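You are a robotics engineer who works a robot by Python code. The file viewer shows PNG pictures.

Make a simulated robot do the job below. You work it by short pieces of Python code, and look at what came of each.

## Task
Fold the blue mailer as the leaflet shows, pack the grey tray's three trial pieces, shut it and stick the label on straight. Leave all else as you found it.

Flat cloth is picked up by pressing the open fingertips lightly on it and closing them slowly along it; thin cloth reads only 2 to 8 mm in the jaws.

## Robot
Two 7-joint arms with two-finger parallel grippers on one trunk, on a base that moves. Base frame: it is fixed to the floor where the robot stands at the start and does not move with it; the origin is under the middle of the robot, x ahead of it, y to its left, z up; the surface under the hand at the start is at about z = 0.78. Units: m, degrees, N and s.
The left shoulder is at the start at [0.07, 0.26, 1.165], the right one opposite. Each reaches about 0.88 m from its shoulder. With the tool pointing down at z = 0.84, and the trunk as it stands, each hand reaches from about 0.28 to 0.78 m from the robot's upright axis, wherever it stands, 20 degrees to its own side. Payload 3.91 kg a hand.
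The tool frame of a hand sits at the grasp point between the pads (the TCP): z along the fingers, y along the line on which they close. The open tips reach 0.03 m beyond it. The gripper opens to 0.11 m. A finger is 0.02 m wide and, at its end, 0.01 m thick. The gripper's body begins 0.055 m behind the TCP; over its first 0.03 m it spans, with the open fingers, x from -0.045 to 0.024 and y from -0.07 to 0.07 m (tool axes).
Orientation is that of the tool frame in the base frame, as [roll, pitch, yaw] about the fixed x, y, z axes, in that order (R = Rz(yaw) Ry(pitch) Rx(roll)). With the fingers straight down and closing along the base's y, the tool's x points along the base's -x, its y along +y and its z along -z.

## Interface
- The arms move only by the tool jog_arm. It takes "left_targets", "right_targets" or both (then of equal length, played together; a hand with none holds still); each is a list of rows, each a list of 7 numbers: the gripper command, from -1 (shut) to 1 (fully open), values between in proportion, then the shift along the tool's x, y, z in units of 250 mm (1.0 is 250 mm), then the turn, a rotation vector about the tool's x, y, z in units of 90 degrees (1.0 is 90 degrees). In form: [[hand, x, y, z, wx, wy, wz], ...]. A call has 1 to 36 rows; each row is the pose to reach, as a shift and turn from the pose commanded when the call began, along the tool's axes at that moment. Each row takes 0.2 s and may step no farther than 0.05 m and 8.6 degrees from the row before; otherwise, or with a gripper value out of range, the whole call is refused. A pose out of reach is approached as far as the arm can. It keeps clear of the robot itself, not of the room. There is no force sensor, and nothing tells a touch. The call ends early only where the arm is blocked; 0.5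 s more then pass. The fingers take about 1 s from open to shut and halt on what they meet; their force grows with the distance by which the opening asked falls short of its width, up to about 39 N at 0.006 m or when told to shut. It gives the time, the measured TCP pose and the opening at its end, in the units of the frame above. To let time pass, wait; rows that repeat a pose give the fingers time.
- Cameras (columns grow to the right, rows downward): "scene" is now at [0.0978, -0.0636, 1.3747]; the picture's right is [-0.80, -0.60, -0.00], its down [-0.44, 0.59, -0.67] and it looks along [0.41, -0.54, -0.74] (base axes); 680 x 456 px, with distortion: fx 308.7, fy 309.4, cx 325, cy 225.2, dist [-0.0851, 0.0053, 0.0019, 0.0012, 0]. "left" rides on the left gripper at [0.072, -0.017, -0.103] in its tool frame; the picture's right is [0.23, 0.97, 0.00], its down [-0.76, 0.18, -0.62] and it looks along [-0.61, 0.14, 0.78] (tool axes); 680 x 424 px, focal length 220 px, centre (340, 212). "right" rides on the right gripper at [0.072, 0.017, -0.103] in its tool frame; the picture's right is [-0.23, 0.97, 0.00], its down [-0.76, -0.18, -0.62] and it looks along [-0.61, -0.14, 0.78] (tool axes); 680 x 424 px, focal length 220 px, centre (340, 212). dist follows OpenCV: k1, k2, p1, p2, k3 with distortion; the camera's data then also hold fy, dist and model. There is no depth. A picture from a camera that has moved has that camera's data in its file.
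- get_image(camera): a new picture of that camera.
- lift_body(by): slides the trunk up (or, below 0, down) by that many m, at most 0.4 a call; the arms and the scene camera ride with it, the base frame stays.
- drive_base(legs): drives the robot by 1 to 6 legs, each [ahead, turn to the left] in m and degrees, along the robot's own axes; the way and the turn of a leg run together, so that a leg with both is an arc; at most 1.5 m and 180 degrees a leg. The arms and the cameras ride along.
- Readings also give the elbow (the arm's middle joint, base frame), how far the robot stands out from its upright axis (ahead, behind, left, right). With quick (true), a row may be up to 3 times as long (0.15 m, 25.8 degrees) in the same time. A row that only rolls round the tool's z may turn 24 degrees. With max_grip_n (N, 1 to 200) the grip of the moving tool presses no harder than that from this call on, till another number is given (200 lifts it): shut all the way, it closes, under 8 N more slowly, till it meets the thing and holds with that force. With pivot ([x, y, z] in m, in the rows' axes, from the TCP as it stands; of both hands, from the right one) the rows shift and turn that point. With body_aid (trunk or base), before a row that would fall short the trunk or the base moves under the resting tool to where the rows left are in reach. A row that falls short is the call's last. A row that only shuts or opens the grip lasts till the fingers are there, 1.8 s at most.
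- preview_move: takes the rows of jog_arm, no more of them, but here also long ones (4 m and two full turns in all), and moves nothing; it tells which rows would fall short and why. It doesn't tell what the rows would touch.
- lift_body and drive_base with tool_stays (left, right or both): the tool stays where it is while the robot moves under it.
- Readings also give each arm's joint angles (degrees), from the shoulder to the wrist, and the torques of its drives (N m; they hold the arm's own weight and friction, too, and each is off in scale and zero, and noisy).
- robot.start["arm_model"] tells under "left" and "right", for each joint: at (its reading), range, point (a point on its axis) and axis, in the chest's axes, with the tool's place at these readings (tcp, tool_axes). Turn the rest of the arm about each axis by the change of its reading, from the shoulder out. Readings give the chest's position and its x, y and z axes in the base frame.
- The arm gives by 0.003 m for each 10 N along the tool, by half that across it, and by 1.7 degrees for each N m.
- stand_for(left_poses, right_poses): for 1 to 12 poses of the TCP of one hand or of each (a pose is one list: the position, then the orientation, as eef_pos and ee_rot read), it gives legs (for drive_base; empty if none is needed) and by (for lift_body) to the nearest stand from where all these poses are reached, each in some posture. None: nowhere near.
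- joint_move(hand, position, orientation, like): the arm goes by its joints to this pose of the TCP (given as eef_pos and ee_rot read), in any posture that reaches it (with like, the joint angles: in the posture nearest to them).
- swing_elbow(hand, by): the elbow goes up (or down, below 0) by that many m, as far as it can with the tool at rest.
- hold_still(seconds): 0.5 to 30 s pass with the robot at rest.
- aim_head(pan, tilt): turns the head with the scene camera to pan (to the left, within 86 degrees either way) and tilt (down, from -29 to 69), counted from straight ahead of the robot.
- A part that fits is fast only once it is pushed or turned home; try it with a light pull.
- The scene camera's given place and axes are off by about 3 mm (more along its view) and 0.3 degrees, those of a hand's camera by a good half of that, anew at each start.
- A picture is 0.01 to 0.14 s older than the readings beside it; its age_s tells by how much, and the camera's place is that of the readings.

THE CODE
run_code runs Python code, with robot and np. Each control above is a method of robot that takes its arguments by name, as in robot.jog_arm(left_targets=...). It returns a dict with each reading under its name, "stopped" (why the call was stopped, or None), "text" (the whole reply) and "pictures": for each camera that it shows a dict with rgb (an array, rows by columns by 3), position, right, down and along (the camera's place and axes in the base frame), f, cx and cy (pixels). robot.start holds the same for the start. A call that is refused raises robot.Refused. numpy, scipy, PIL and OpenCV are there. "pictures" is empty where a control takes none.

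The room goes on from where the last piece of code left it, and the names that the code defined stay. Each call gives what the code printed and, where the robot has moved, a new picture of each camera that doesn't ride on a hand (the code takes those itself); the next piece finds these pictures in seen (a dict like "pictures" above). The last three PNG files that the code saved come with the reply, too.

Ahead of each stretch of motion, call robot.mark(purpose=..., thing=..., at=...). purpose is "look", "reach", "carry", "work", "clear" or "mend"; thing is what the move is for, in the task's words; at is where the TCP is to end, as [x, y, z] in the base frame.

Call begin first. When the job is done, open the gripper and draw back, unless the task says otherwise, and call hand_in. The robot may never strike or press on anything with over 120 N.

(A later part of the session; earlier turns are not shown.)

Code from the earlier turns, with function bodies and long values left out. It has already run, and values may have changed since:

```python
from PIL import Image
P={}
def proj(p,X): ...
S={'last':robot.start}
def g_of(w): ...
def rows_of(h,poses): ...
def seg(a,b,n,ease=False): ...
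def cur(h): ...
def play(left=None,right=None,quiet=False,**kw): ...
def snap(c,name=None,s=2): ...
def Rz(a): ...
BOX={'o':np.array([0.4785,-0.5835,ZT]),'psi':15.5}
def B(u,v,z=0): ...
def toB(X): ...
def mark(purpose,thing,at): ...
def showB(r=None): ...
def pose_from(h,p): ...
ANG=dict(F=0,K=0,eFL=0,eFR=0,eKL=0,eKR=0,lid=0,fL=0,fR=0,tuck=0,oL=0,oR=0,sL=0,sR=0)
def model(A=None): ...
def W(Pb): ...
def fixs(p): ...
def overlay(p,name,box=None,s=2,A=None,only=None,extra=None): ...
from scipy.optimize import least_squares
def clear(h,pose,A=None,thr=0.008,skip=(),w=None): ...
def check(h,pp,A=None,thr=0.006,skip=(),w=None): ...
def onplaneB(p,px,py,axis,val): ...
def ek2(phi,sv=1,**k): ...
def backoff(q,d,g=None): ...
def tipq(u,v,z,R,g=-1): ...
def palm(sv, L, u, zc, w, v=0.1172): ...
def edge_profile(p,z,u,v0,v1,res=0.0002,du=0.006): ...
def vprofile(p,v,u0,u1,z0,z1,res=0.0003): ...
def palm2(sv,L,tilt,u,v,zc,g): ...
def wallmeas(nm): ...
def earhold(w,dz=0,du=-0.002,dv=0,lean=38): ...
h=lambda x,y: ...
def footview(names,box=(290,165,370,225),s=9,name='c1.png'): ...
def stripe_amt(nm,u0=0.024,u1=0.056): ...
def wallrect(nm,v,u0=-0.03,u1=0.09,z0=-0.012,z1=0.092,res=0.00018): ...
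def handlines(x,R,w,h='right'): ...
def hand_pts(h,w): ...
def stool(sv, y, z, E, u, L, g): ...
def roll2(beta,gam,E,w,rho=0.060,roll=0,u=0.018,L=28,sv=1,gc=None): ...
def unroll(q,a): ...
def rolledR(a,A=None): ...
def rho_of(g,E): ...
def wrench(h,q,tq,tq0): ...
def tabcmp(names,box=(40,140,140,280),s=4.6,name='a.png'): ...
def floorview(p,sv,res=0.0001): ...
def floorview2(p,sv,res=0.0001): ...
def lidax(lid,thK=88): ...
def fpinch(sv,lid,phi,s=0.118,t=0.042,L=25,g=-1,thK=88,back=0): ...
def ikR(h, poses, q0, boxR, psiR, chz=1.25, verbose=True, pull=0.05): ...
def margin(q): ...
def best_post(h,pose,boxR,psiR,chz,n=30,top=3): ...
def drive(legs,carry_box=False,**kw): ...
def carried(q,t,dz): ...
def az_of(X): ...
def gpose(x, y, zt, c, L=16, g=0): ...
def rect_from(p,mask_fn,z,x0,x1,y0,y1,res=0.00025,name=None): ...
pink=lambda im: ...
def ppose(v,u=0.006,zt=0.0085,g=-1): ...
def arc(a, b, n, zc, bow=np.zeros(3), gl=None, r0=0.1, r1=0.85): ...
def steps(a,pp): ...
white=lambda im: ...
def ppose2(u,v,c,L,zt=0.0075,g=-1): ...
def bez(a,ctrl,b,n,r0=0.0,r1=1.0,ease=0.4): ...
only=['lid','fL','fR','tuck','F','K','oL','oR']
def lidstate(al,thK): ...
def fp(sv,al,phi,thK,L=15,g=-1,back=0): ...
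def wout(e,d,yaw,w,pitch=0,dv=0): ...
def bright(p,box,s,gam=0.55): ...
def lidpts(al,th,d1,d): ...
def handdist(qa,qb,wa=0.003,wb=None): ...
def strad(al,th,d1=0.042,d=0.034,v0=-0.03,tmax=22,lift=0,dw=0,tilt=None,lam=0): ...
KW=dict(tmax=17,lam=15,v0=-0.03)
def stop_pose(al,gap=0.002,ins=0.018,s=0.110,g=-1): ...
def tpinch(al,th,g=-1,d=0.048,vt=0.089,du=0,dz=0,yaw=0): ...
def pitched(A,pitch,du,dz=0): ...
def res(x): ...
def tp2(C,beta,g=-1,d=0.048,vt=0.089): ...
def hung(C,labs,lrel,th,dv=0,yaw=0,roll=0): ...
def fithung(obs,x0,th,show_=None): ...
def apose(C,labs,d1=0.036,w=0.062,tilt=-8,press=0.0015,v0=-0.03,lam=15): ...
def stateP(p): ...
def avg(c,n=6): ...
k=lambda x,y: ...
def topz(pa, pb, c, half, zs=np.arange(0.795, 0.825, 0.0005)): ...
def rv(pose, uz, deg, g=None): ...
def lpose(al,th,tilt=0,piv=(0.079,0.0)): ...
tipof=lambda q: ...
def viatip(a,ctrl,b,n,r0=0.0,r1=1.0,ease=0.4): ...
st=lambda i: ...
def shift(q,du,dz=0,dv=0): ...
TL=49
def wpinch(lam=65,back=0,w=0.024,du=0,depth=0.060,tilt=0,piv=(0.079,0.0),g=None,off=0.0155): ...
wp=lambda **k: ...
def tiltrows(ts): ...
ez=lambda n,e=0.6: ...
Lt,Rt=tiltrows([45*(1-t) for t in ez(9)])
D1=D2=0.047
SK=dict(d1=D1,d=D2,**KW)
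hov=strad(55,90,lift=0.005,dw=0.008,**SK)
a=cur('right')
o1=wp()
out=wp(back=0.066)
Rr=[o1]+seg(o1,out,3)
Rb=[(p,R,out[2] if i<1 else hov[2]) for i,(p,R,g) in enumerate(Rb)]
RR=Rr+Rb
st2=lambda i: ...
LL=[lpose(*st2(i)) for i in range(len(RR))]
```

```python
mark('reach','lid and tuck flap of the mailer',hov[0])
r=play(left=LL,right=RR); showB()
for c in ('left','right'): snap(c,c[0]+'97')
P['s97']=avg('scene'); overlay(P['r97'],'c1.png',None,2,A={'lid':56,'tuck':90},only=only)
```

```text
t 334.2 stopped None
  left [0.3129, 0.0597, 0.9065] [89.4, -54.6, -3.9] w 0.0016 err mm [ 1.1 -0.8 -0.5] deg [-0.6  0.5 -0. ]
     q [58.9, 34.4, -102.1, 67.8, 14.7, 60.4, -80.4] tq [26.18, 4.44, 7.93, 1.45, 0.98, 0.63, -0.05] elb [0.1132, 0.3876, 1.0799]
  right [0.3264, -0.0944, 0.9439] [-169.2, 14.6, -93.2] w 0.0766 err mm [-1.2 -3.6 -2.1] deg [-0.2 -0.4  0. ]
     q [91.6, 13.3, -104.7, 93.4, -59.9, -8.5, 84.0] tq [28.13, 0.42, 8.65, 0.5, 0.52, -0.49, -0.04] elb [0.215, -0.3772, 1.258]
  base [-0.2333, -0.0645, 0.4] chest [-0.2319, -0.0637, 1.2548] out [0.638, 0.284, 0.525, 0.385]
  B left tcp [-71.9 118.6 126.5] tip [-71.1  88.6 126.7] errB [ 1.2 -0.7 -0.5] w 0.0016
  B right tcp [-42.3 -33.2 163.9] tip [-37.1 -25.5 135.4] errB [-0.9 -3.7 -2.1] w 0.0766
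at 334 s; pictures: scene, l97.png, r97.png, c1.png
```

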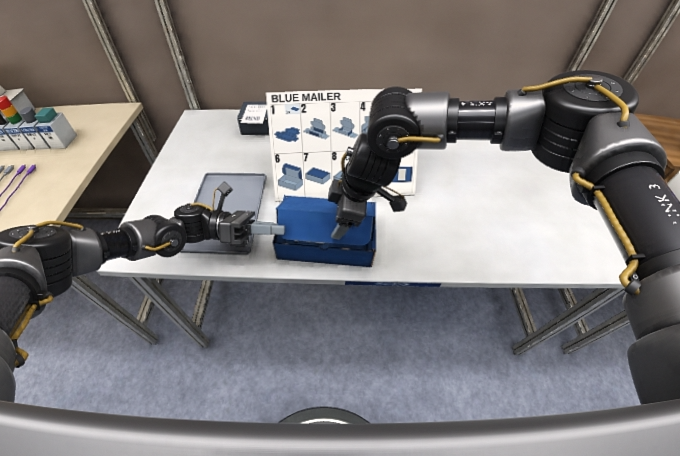

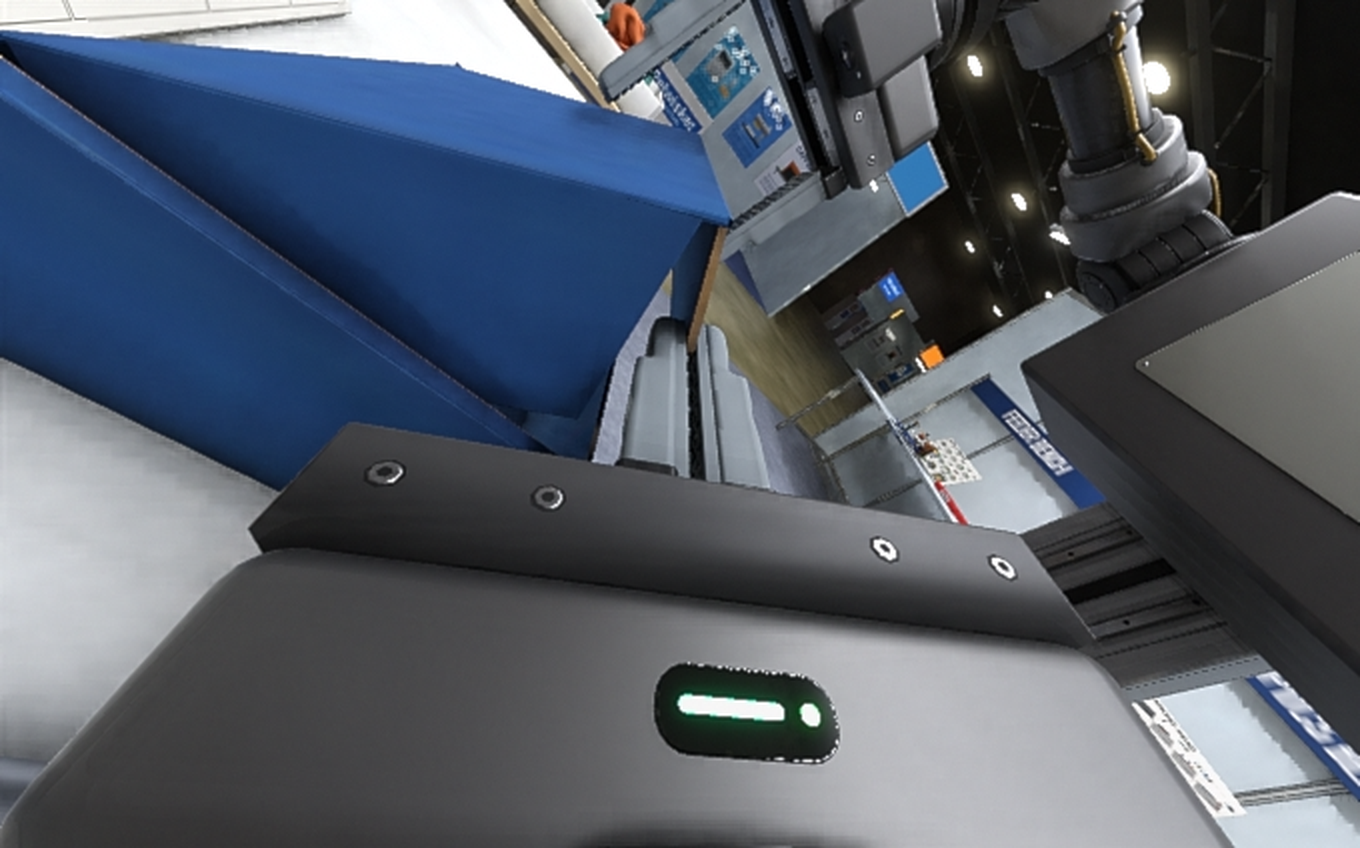

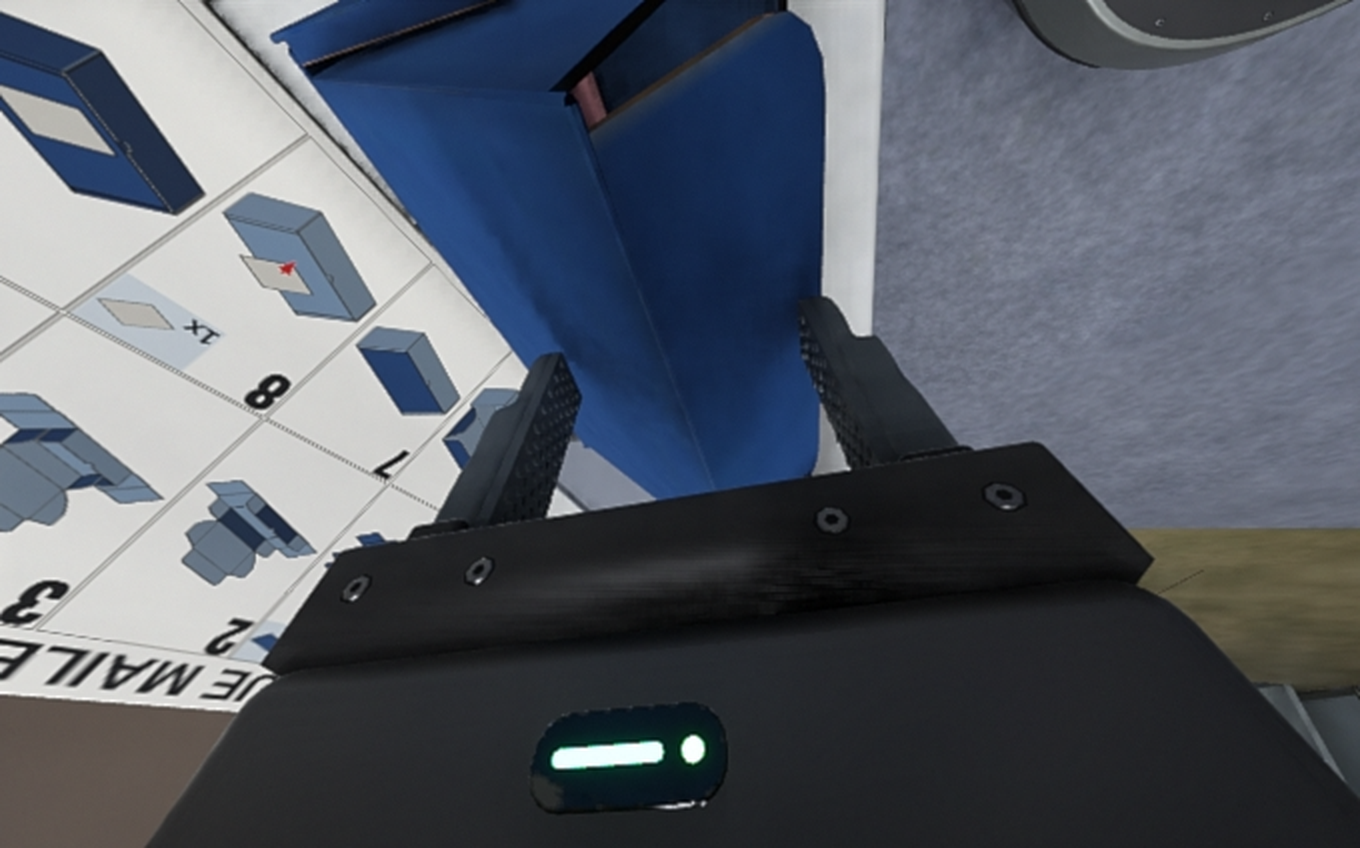

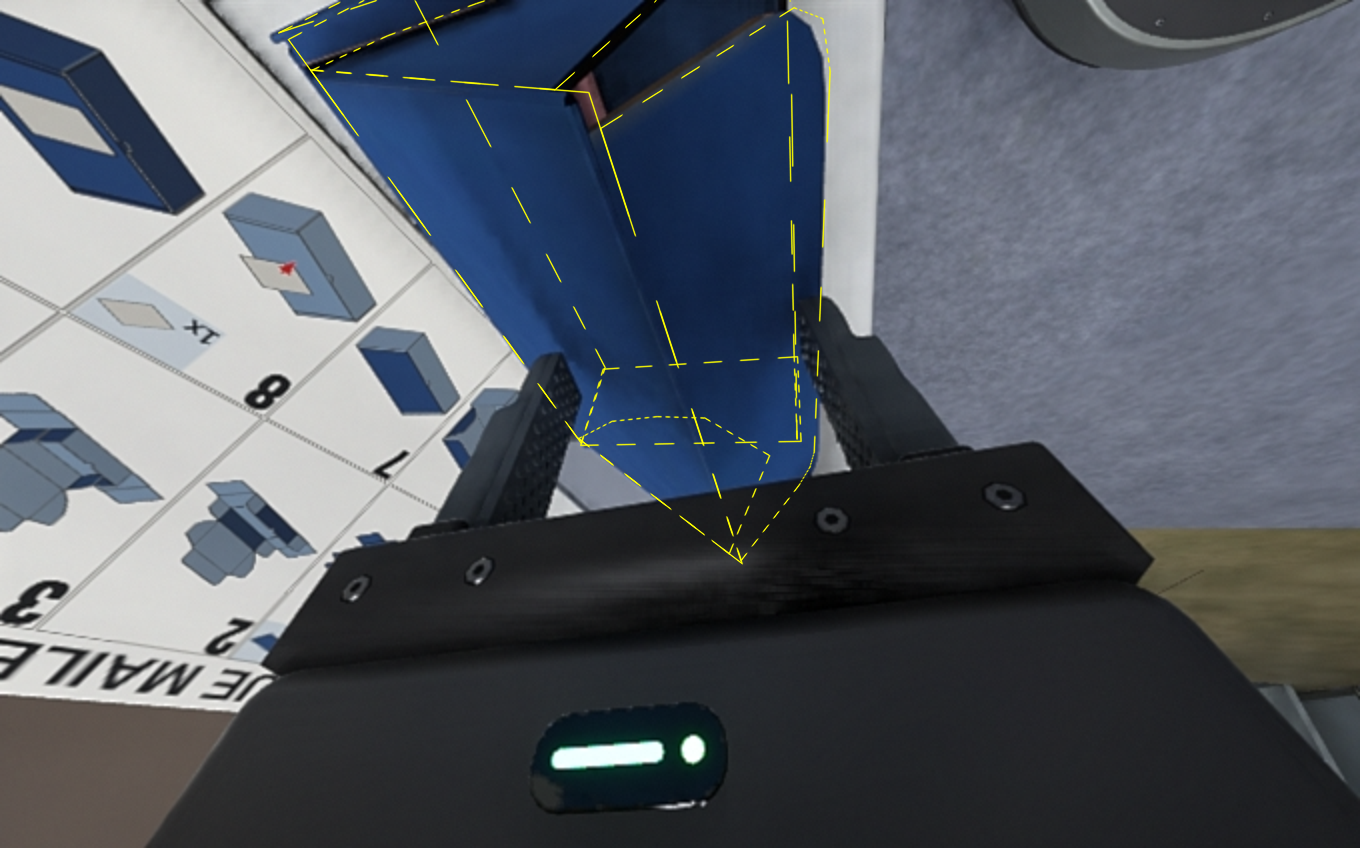

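```python
r_=avg('right'); P['r97']=r_
bright(r_,(120,0,440,255),4,0.6).save('c2.png')
def fitL(pts,lines,A0,free=('lid','tuck'),prior=(0,0,0),wp_=(0.05,0.2,1.0),apply=False):
    o0,ps0=BOX['o'].copy(),BOX['psi']; A0={**ANG,**A0}
    def res(x):
        A=dict(A0); A.update(zip(free,x)); BOX['o']=o0+Rz(ps0)@np.array([x[-3]/1000,x[-2]/1000,0]); BOX['psi']=ps0+x[-1]
        M=model(A); out=[proj(fixs(p),W(M[k_][i]))-[u,v] for p,k_,i,u,v in pts]
        for p,k_,i,j,u,v in lines:
            a,b=proj(fixs(p),W(M[k_][[i,j]])); d=(b-a)/np.linalg.norm(b-a); out.append([(u-a[0])*d[1]-(v-a[1])*d[0]])
        return np.r_[np.concatenate(out),(x[-3:]-prior)*np.array(wp_)]
    s=least_squares(res,[A0[f] for f in free]+[0,0,0]); rr=res(s.x); new=(BOX['o'].copy(),BOX['psi'])
    print(dict(zip(list(free)+['du','dv','dpsi'],np.round(s.x,1).tolist())),'res',np.round(rr[:-3],1))
    if not apply: BOX['o'],BOX['psi']=o0,ps0
    return s.x
x=fitL([(r_,'lid',2,*h(570,96)),(r_,'lid',3,*h(286,42)),(r_,'oR',1,*h(273,38)),(r_,'tuck',7,*h(592,130)),(r_,'tuck',6,*h(786,11))],
 [(r_,'lid',1,2,*h(712,487)),(r_,'lid',1,2,*h(640,290)),(r_,'tuck',3,4,*h(823,150)),(r_,'tuck',3,4,*h(817,440)),(r_,'lid',0,3,*h(470,300))],{'lid':56,'tuck':90})
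overlay(P['s97'],'c3.png',(255,185,395,280),10,A={'lid':56,'tuck':90},only=only)
```

```text
{'lid': 56.1, 'tuck': 87.9, 'du': 4.0, 'dv': -1.0, 'dpsi': -0.9} res [ 2.1 -1.7  6.4 10.6 -3.3 -6.4 -2.9 -0.8  1.9 -0.  -2.8  0.1  0.3 -4.2
  0.1]
at 334 s; pictures: c2.png, c3.png
```

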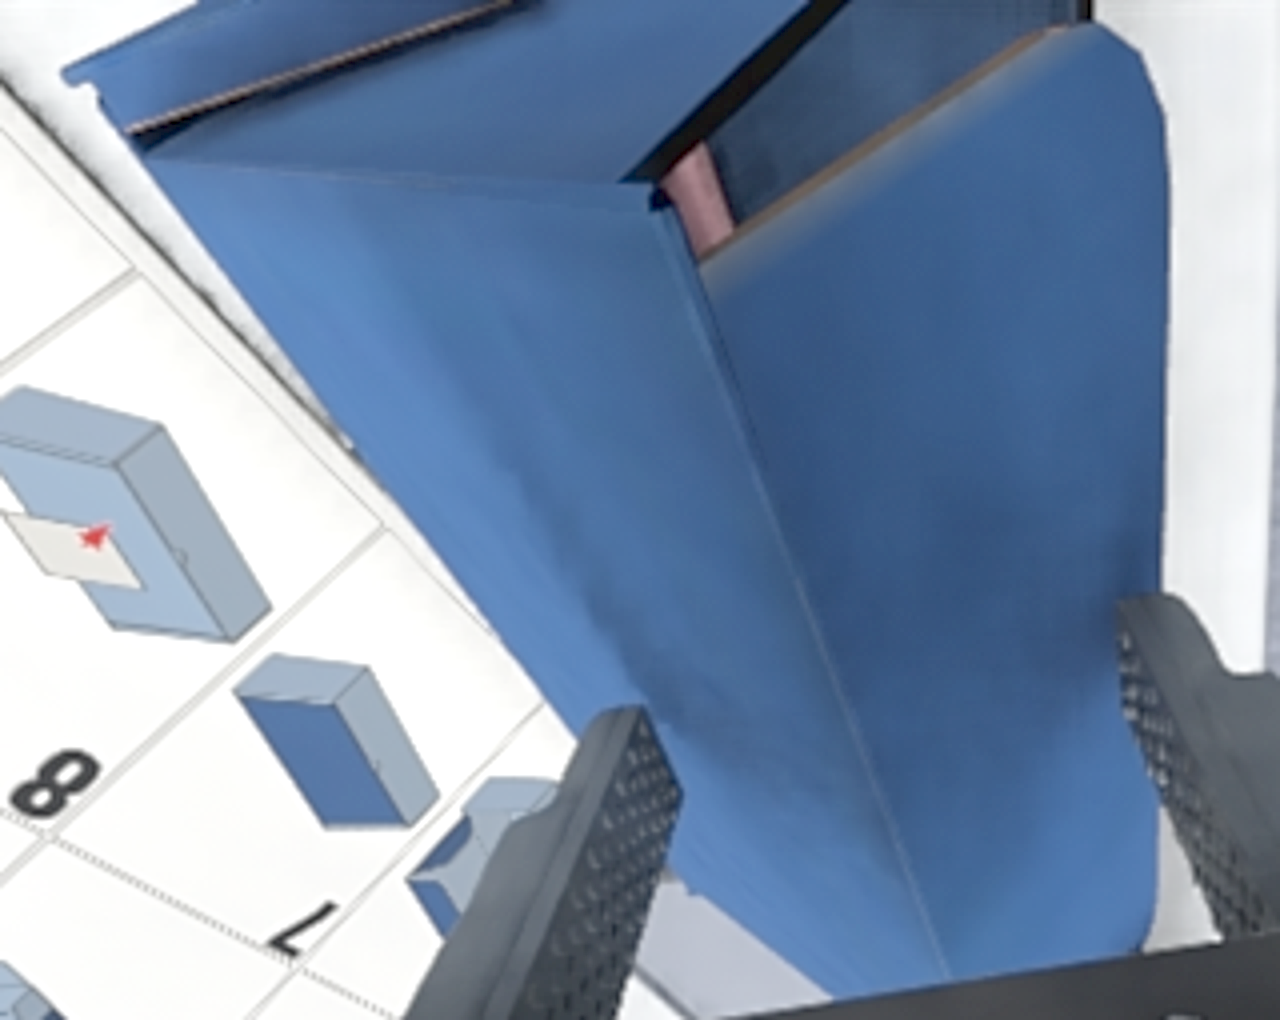

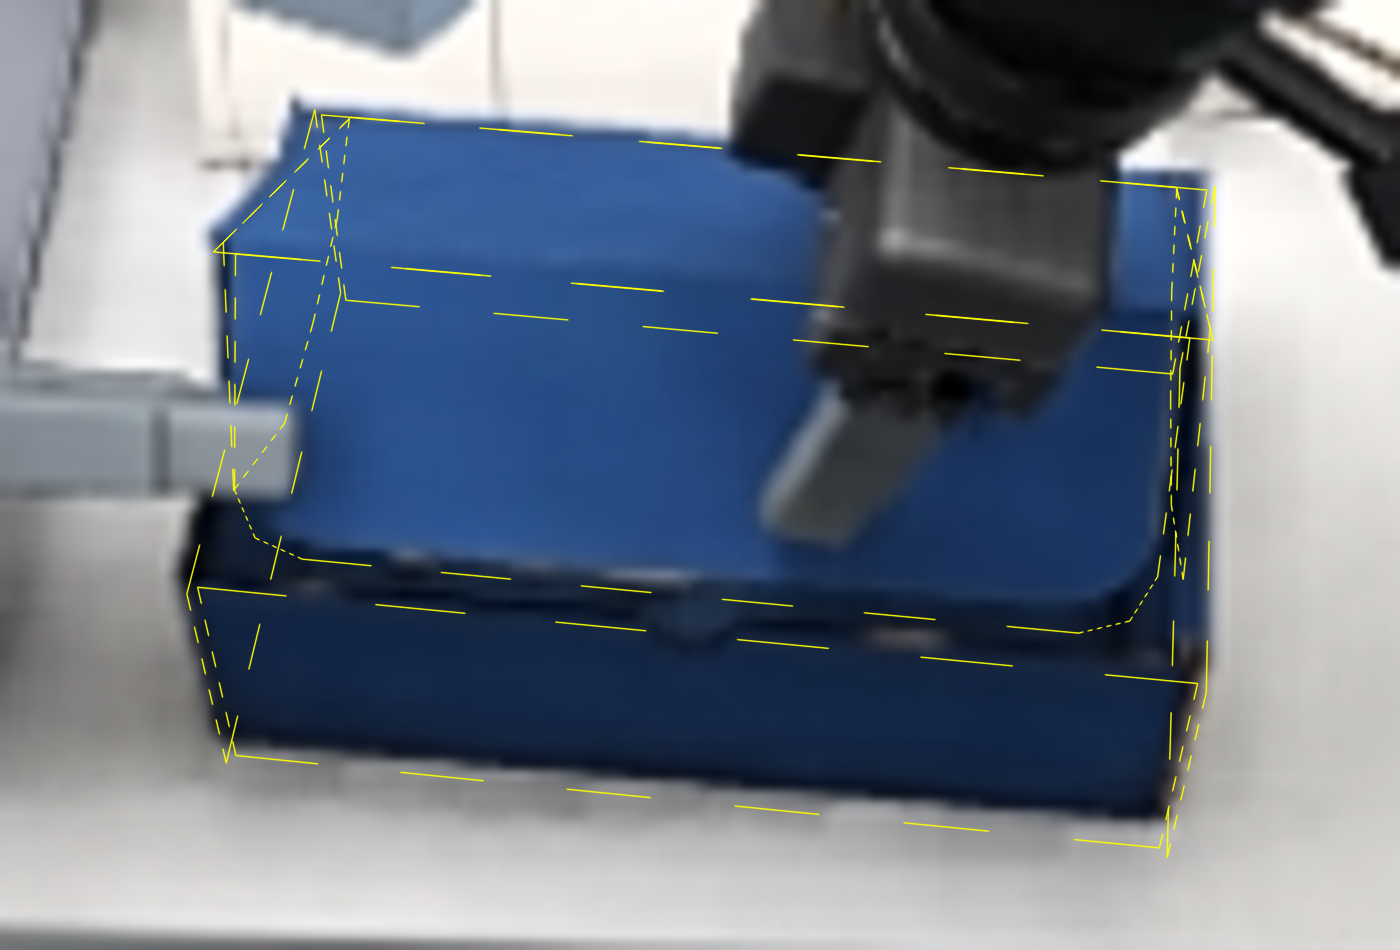

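```python
kk=lambda x,y:(120+x/4-0.5,y/4-0.5)
x=fitL([(r_,'lid',2,*kk(662,196)),(r_,'oR',1,*kk(66,76)),(r_,'tuck',7,*kk(706,256)),(r_,'tuck',6,*kk(1050,30))],
 [(r_,'lid',1,2,*kk(946,975)),(r_,'lid',1,2,*kk(800,575)),(r_,'tuck',3,4,*kk(1168,200)),(r_,'tuck',3,4,*kk(1162,560)),(r_,'lid',0,3,*kk(500,636)),(r_,'lid',0,3,*kk(800,975))],{'lid':56,'tuck':90},prior=(4,0,1),wp_=(0.05,0.3,2.0))
def tipgap(A,x=None):
    p,R=pose_from('right',snap('right')); w=S['last']['right_width']; M=model(A); out=[]
    for nm,sg,pan in (('A',-1,'lid'),('B',1,'tuck')):
        X=p+R@np.array([0.010,sg*w/2,0.03]); Xb=toB(X)
        if x is not None: Xb=Rz(-x[-1])@(Xb-np.array([x[-3],x[-2],0])/1000)
        Cc=M['lid'][1]; d=(M['lid'][0]-Cc) if pan=='lid' else (M['tuck'][3]-M['tuck'][0]); d=d*[1,0,1]; d/=np.linalg.norm(d); n=np.array([-d[2],0,d[0]])*(1 if pan=='lid' else -1)
        out.append((nm,np.round(Xb*1000,1),'d',round((Xb-Cc)@d*1000,1),'gap',round((Xb-Cc)@n*1000-1.25,1)))
    return out
print(tipgap({'lid':x[0],'tuck':x[1]},x))
```

```text
{'lid': 55.4, 'tuck': 91.9, 'du': -0.5, 'dv': 0.5, 'dpsi': 1.0} res [ 0.6 -0.6  3.7  1.8 -3.8  2.4  6.3 -3.8  1.4  1.1 -4.  -3.   0.5 -9.1]
[('A', array([  0.4, -37. , 141.7]), 'd', np.float64(49.4), 'gap', np.float64(6.3)), ('B', array([-75. , -36.1, 127.8]), 'd', np.float64(47.4), 'gap', np.float64(4.2))]
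at 334 s; pictures: none, as the robot has not moved
```

```python
x=fitL([(r_,'lid',2,*kk(662,196)),(r_,'oR',1,*kk(66,76)),(r_,'tuck',7,*kk(706,256))],
 [(r_,'lid',1,2,*kk(946,975)),(r_,'lid',1,2,*kk(800,575)),(r_,'tuck',3,4,*kk(1168,200)),(r_,'tuck',3,4,*kk(1162,560)),(r_,'lid',0,3,*kk(500,632)),(r_,'lid',0,3,*kk(200,228)),(r_,'lid',0,1,*kk(800,975))],{'lid':56,'tuck':90},prior=(4,0,1),wp_=(0.05,0.3,1.0))
print(tipgap({'lid':x[0],'tuck':x[1]},x))
```

```text
{'lid': 55.8, 'tuck': 89.2, 'du': 1.2, 'dv': 0.1, 'dpsi': 0.4} res [ 1.8 -1.3  1.5 -0.6 -2.9  1.6  0.2  1.2  0.5 -0.7 -1.3 -0.9 -0.3]
[('A', array([ -0.9, -36.6, 141.7]), 'd', np.float64(48.4), 'gap', np.float64(6.3)), ('B', array([-76.2, -36.5, 127.8]), 'd', np.float64(47.3), 'gap', np.float64(3.3))]
at 334 s; pictures: none, as the robot has not moved
```

```python
OFF=np.array([-0.002,0.0])
def sq(al,th,dw=0.0,lift=0.0): return shift(strad(al,th,dw=dw,lift=lift,**SK),*OFF)
tgt=sq(55,100,lift=-0.001)
Rs=seg(cur('right'),tgt,4,True); Ls=[lpose(55,90+10*t) for t in (0.3,0.7,1,1)]
mark('work','tuck flap of the mailer: fold it in between two fingertips',tgt[0])
r=play(left=Ls+Ls[-1:],right=Rs+Rs[-1:]); showB(); print('w asked',(tgt[2]+1)*55)
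for c in ('left','right'): snap(c,c[0]+'98')
print(tipgap({'lid':56,'tuck':100},x))
```

```text
t 335.4 stopped None
  left [0.3207, 0.06, 0.9027] [89.8, -64.5, -4.8] w 0.0016 err mm [2.2 0.2 0. ] deg [-0.   0.5 -0.7]
     q [59.2, 32.6, -103.8, 64.0, 18.0, 62.5, -87.6] tq [30.53, 4.75, 10.63, 1.45, 1.73, 0.06, 0.05] elb [0.1161, 0.3801, 1.0759]
  right [0.3249, -0.0934, 0.939] [-163.6, 14.3, -92.1] w 0.0629 err mm [ 1.  -3.   2.3] deg [-0.2 -0.9 -0.3]
     q [91.0, 13.2, -105.7, 97.0, -59.1, -16.2, 85.8] tq [22.87, -0.78, 6.67, 1.72, 0.38, 0.53, -0.08] elb [0.2131, -0.3775, 1.2543]
  base [-0.2333, -0.0645, 0.4] chest [-0.2321, -0.0639, 1.2548] out [0.636, 0.284, 0.515, 0.383]
  B left tcp [-64.2 119.7 122.7] tip [-63.6  89.7 122.7] errB [2.1 0.5 0. ] w 0.0016
  B right tcp [-43.9 -32.4 159. ] tip [-35.9 -24.7 131.1] errB [ 1.3 -2.8  2.3] w 0.0629
w asked 62.33714641833215
[('A', array([ -7.1, -35.6, 138.1]), 'd', np.float64(45.3), 'gap', np.float64(0.1)), ('B', array([-67.6, -35.2, 120.9]), 'd', np.float64(47.7), 'gap', np.float64(1.4))]
at 335 s; pictures: scene, l98.png, r98.png
```

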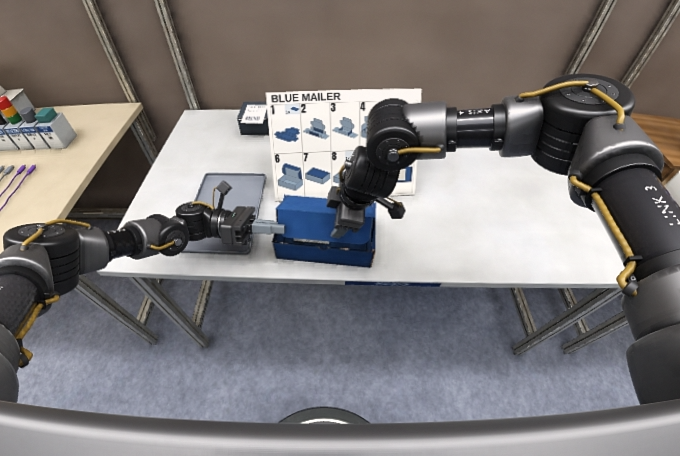

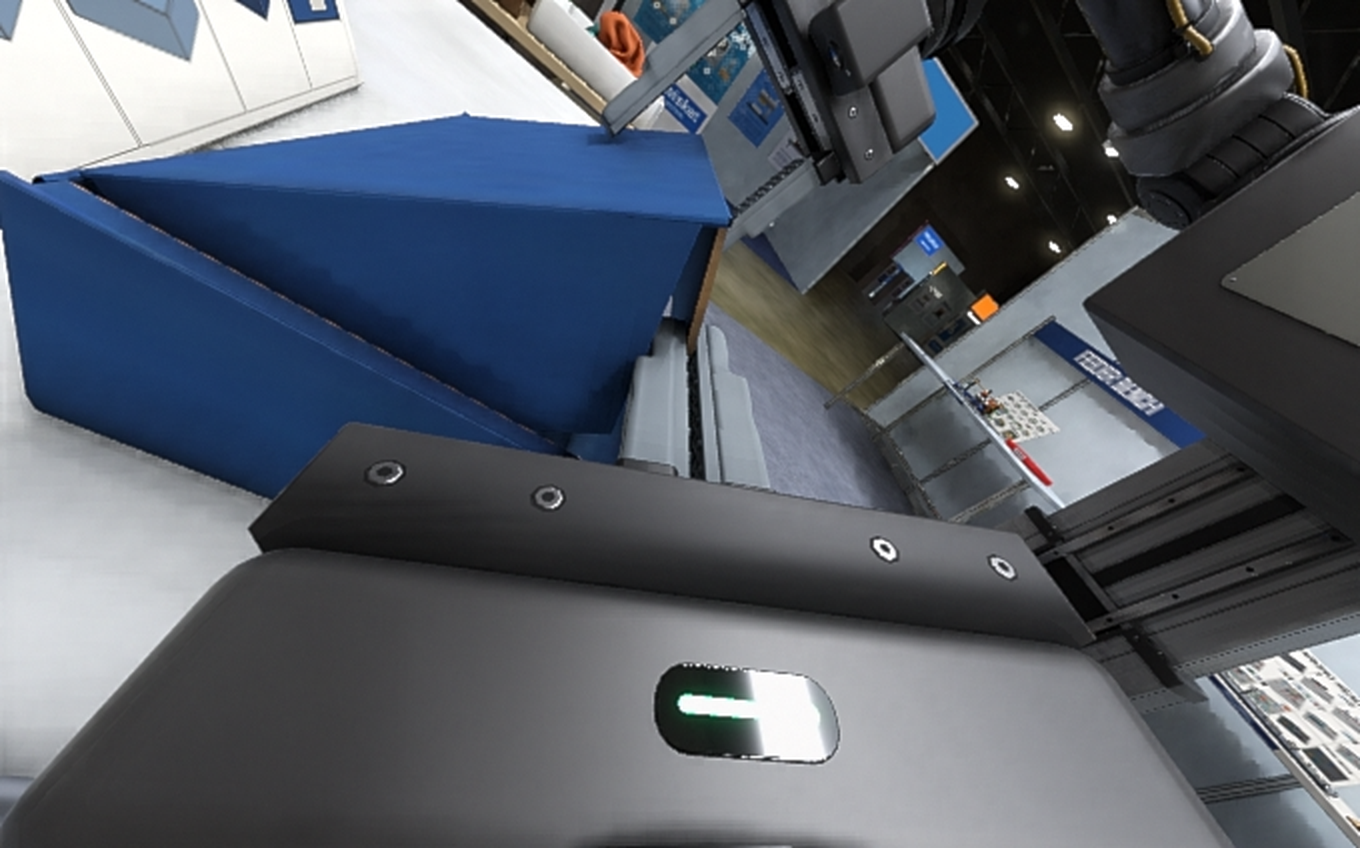

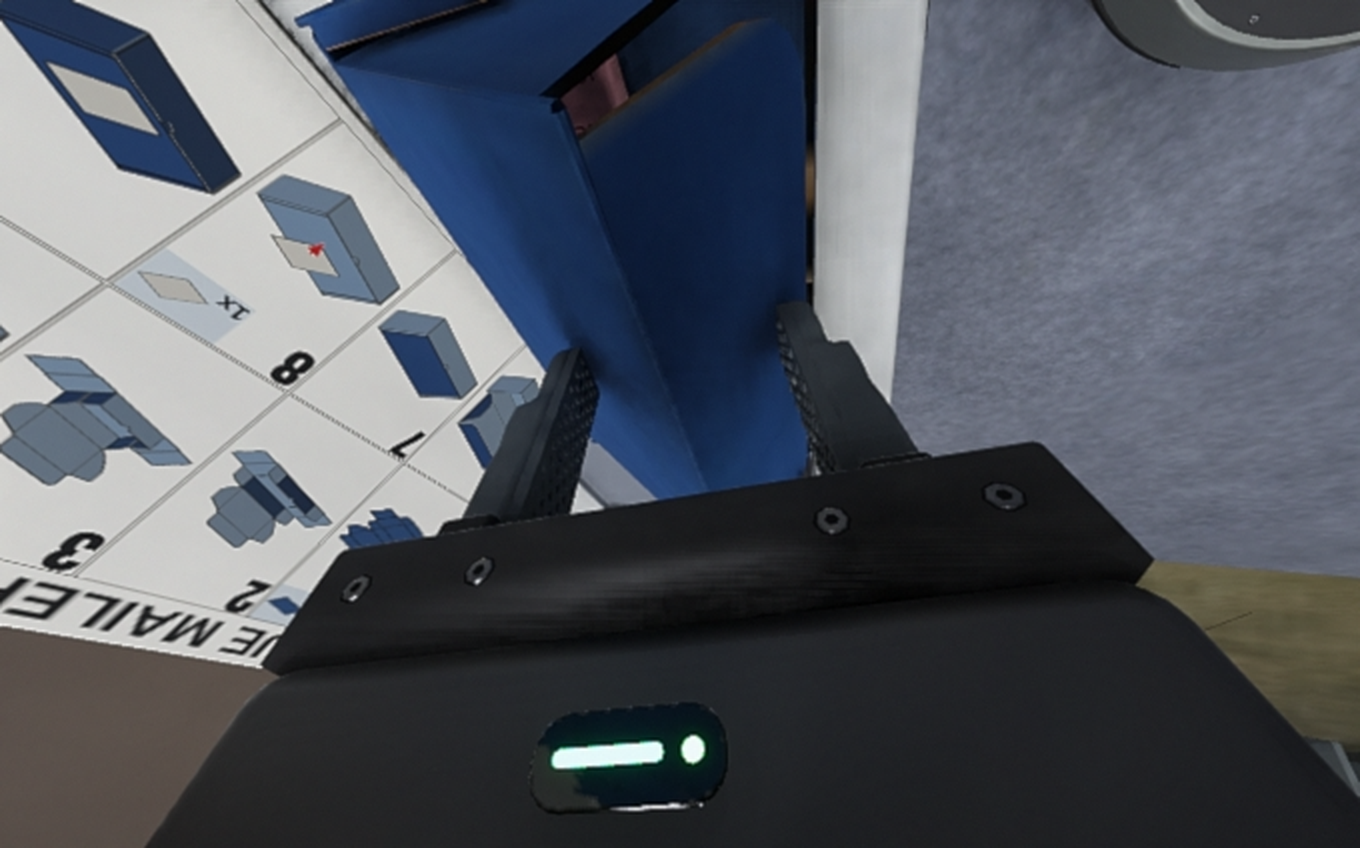

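```python
l=avg('left'); r_=avg('right'); P['l98']=l; P['r98']=r_
im=Image.new('RGB',(1500,900))
im.paste(bright(l,(270,30,395,180),6,0.7),(0,0)); im.paste(bright(r_,(260,120,420,240),4.6,0.55),(755,0)); im.save('c1.png')
overlay(l,'c2.png',None,2,A={'lid':56,'tuck':100},only=only)
overlay(r_,'c3.png',None,2,A={'lid':56,'tuck':100},only=only)
```

```text
at 335 s; pictures: c1.png, c2.png, c3.png
```

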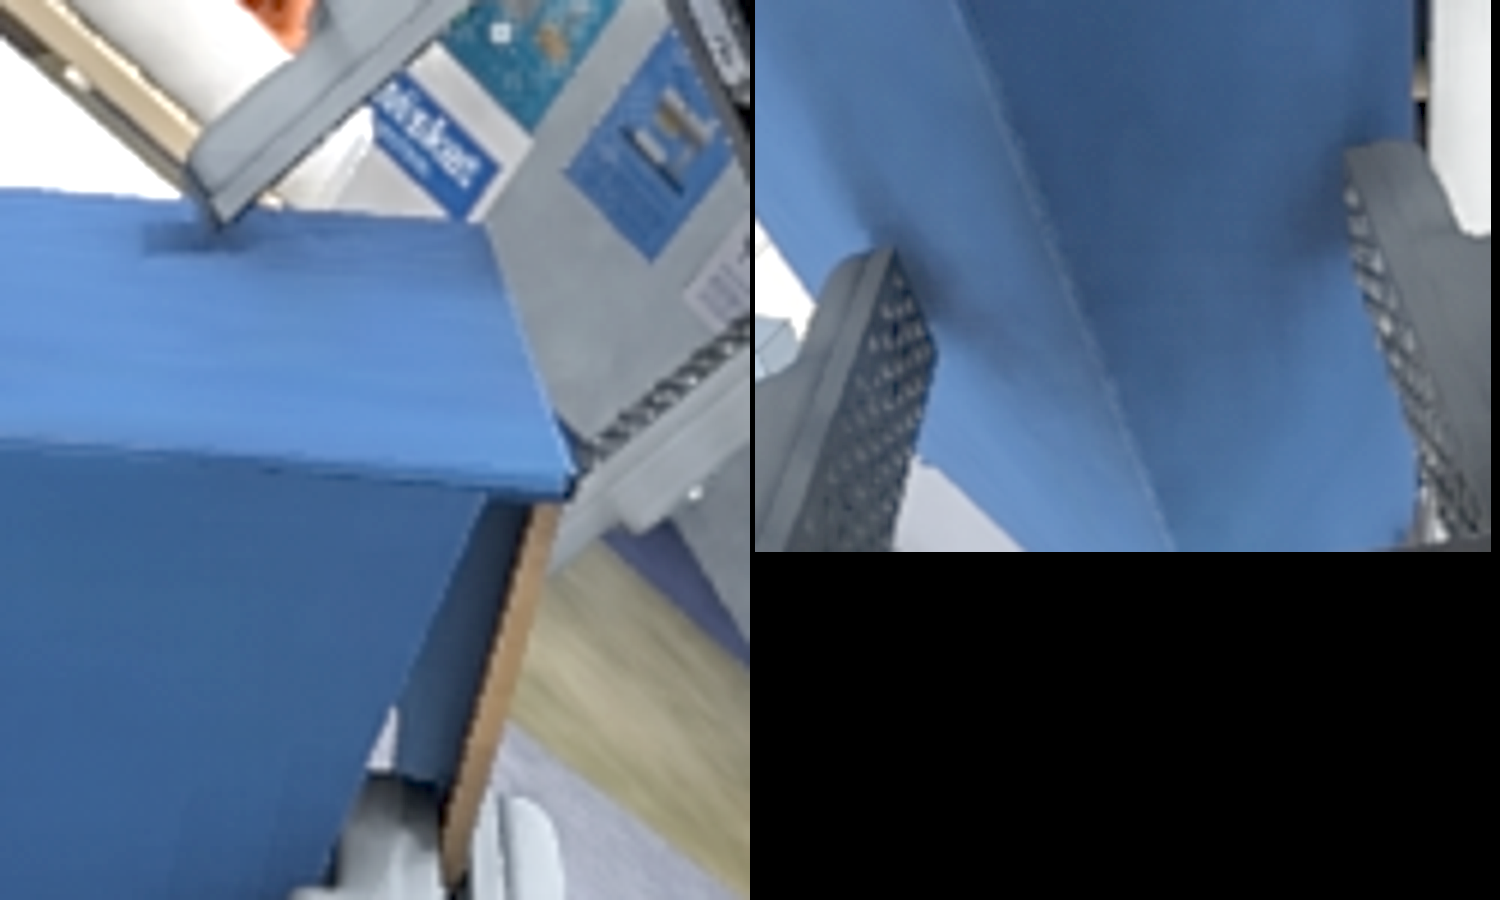

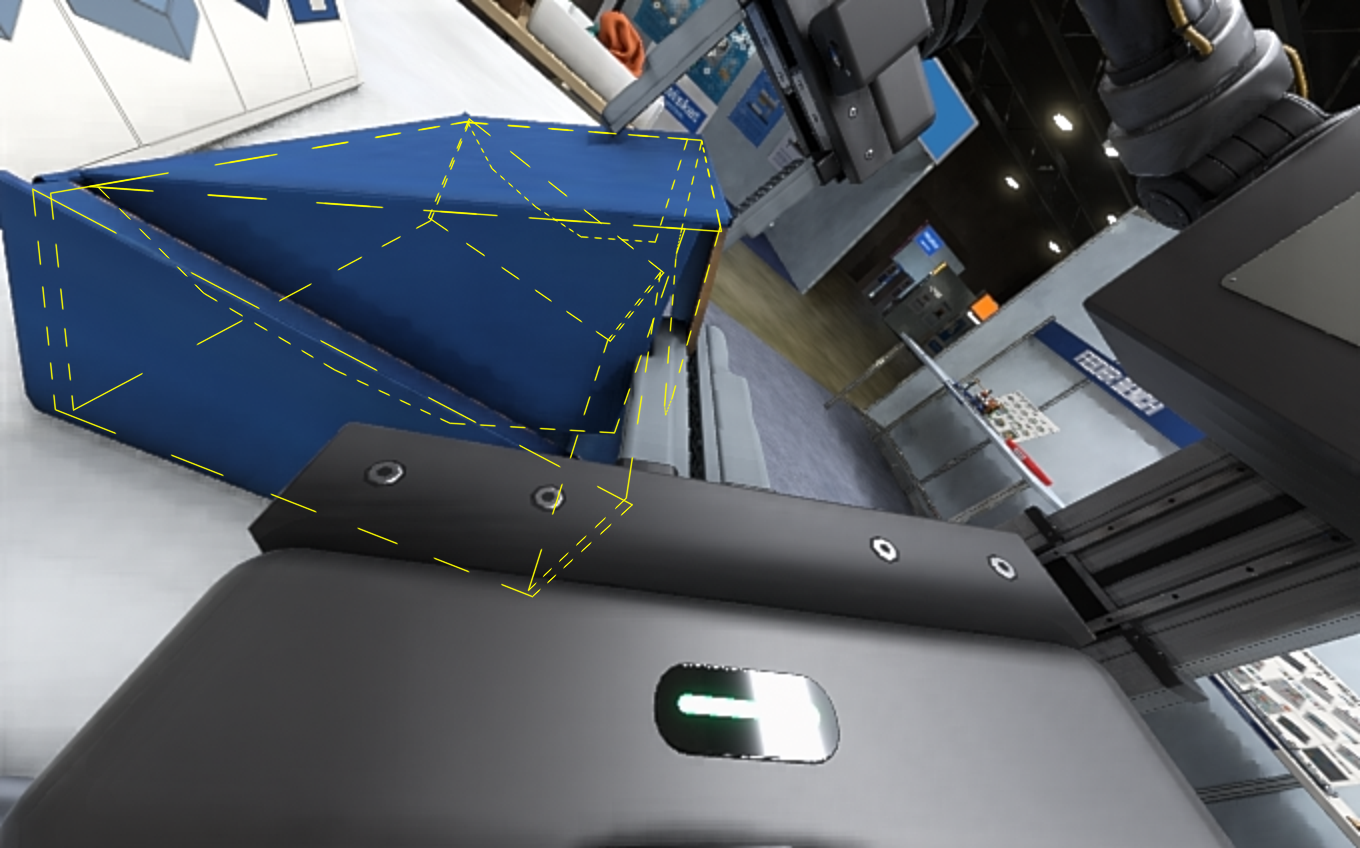

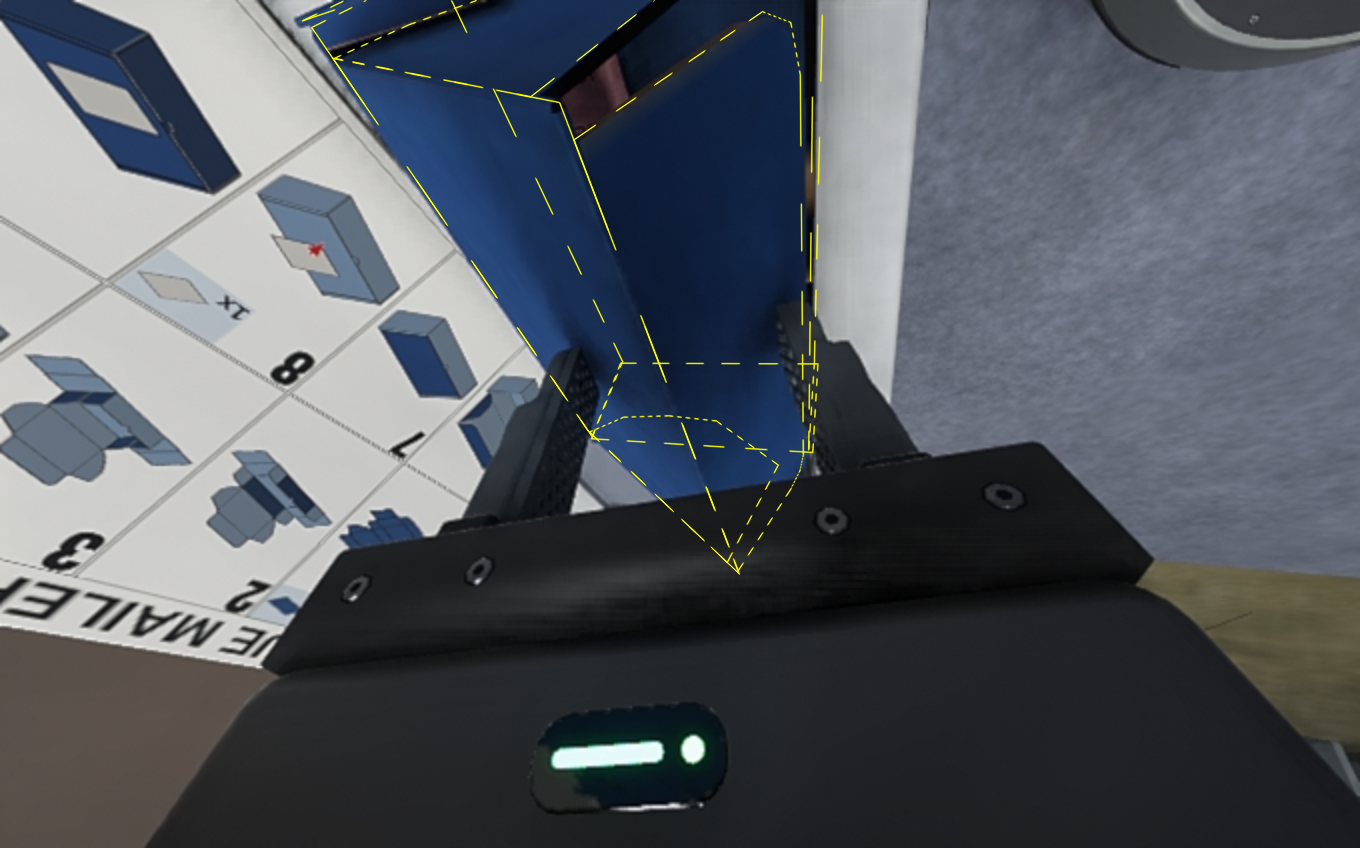

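```python
p,R,g=cur('right'); w0=(g+1)*0.055
q=(p-R[:,1]*0.0017+R[:,2]*0.0005,R,g_of(w0-0.0034))
r=play(right=[q,q,q],quiet=True); showB(); print('asked',(q[2]+1)*55)
p,R,g=cur('left'); Nn=Rz(BOX['psi'])@np.array([np.cos(np.radians(155)),0,np.sin(np.radians(155))])
ql=(p+Nn*0.003,R,g_of(0.0085))
r=play(left=[ql,ql,ql]); showB()
for c in ('left','right'): snap(c,c[0]+'99')
```

```text
B left tcp [-63.9 119.8 122.9] tip [-63.3  89.8 122.7] errB [2.4 0.5 0.2] w 0.0016
  B right tcp [-43.5 -31.5 159.3] tip [-35.6 -23.8 131.4] errB [-0.  -2.1  2.6] w 0.0597
asked 58.937146418332155
t 337.2 stopped None
  left [0.3162, 0.0579, 0.9038] [90.0, -64.7, -4.4] w 0.0079 err mm [ 0.4 -2.2 -0.1] deg [ 0.   0.3 -0.1]
     q [59.5, 33.3, -104.2, 65.9, 18.1, 60.8, -88.0] tq [26.12, 4.98, 8.57, 1.52, 1.3, 1.23, 0.04] elb [0.118, 0.3805, 1.0783]
  right [0.3246, -0.093, 0.9367] [-164.2, 14.2, -91.9] w 0.0592 err mm [-1.  -2.5  0. ] deg [-0.3 -0.3  0.1]
     q [90.8, 13.0, -105.7, 96.3, -59.0, -15.5, 85.3] tq [25.37, -0.11, 7.6, -0.99, 0.53, -0.68, -0.1] elb [0.2181, -0.3757, 1.2527]
  base [-0.2332, -0.0645, 0.5] chest [-0.232, -0.064, 1.2547] out [0.632, 0.284, 0.519, 0.382]
  B left tcp [-68.4 117.2 123.8] tip [-67.6  87.2 123.8] errB [ 0.6 -2.1 -0.1] w 0.0079
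  B right tcp [-44.2 -32.  156.7] tip [-36.6 -24.4 128.7] errB [-0.8 -2.6  0. ] w 0.0592
at 337 s; pictures: scene, l99.png, r99.png
```

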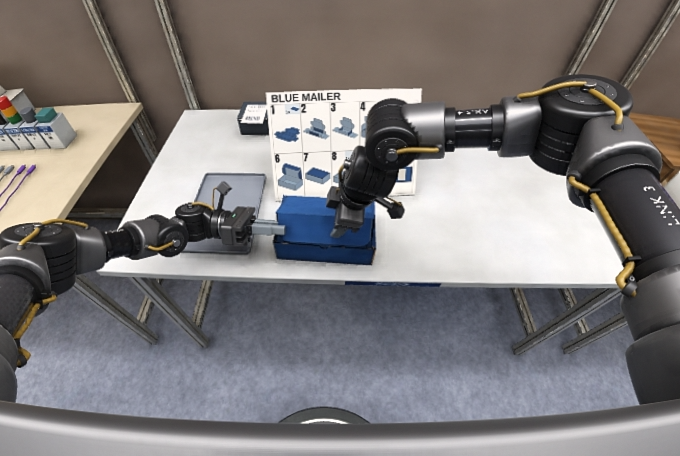

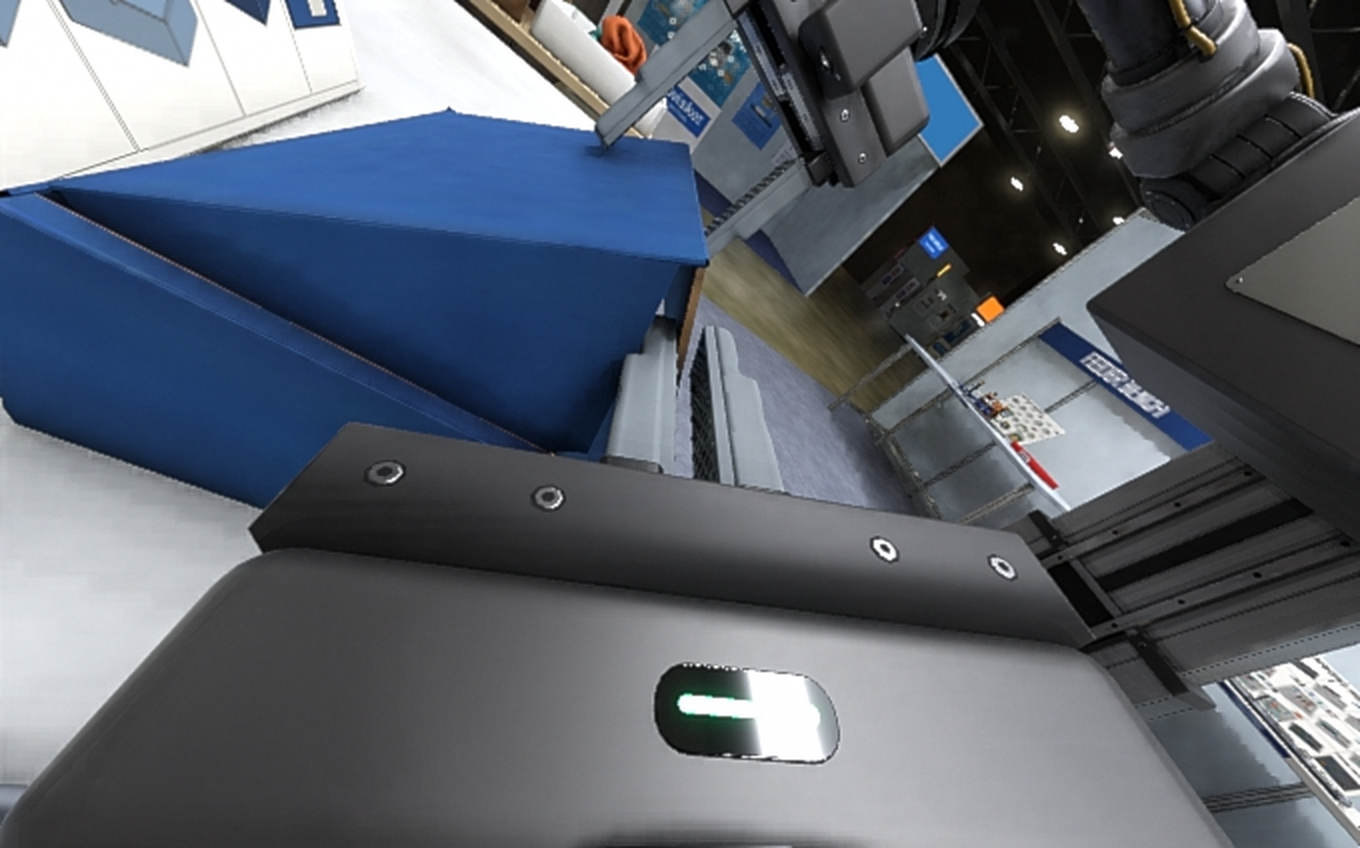

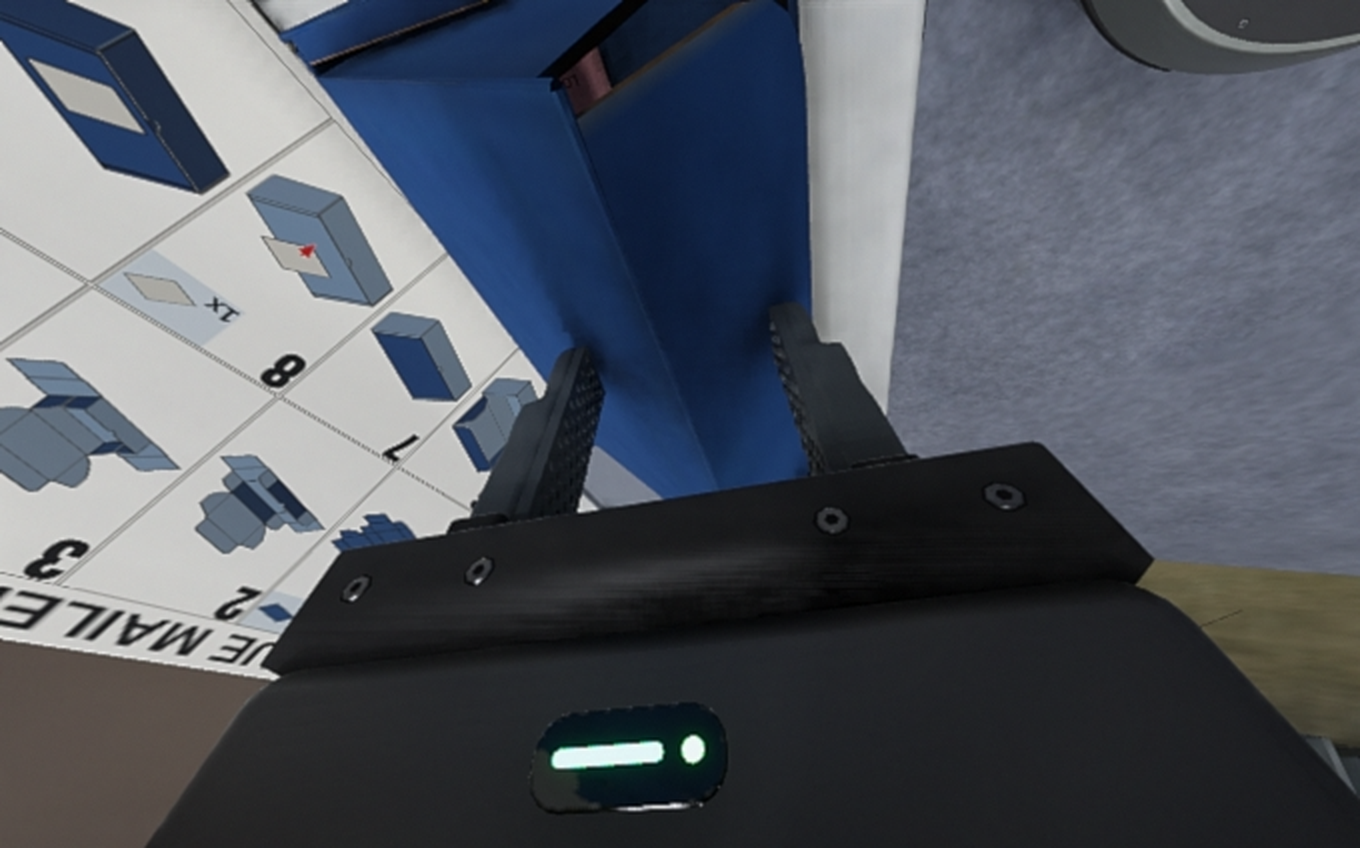

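```python
p,R,g=cur('left')
pp=[(p-R[:,2]*d_,R,g) for d_ in (0.008,0.020,0.036,0.05)]
mark('clear','tuck flap: left fingers out',pp[-1][0])
r=play(left=pp); showB()
for c in ('left','right'): snap(c,c[0]+'100')
overlay(P['l100'],'c1.png',None,2,A={'lid':58.5,'tuck':100},only=only)
```

```text
t 338.5 stopped None
  left [0.3204, 0.1073, 0.9041] [89.8, -64.9, -4.1] w 0.0074 err mm [ 0.8 -2.6  0.2] deg [-0.1  0.1  0. ]
     q [58.6, 36.4, -102.4, 62.3, 18.5, 67.5, -87.0] tq [25.99, 5.07, 8.55, 0.8, 1.14, 0.77, 0.09] elb [0.105, 0.3993, 1.082]
  right [0.3247, -0.093, 0.9363] [-164.2, 14.2, -92.0] w 0.0588 err mm [-0.9 -2.5 -0.4] deg [-0.3 -0.3 -0. ]
     q [90.7, 13.0, -105.7, 96.1, -58.9, -15.5, 85.2] tq [26.34, 0.03, 7.91, 0.07, 0.43, -0.75, -0.06] elb [0.2181, -0.3757, 1.2527]
  base [-0.2333, -0.0645, 0.4] chest [-0.2322, -0.0639, 1.2548] out [0.636, 0.284, 0.533, 0.382]
  B left tcp [-69.4 166.7 124.1] tip [-68.5 136.8 124.1] errB [ 1.1 -2.5  0.2] w 0.0074
  B right tcp [-44.1 -32.  156.3] tip [-36.5 -24.4 128.3] errB [-0.7 -2.6 -0.4] w 0.0588
at 339 s; pictures: scene, l100.png, r100.png, c1.png
```

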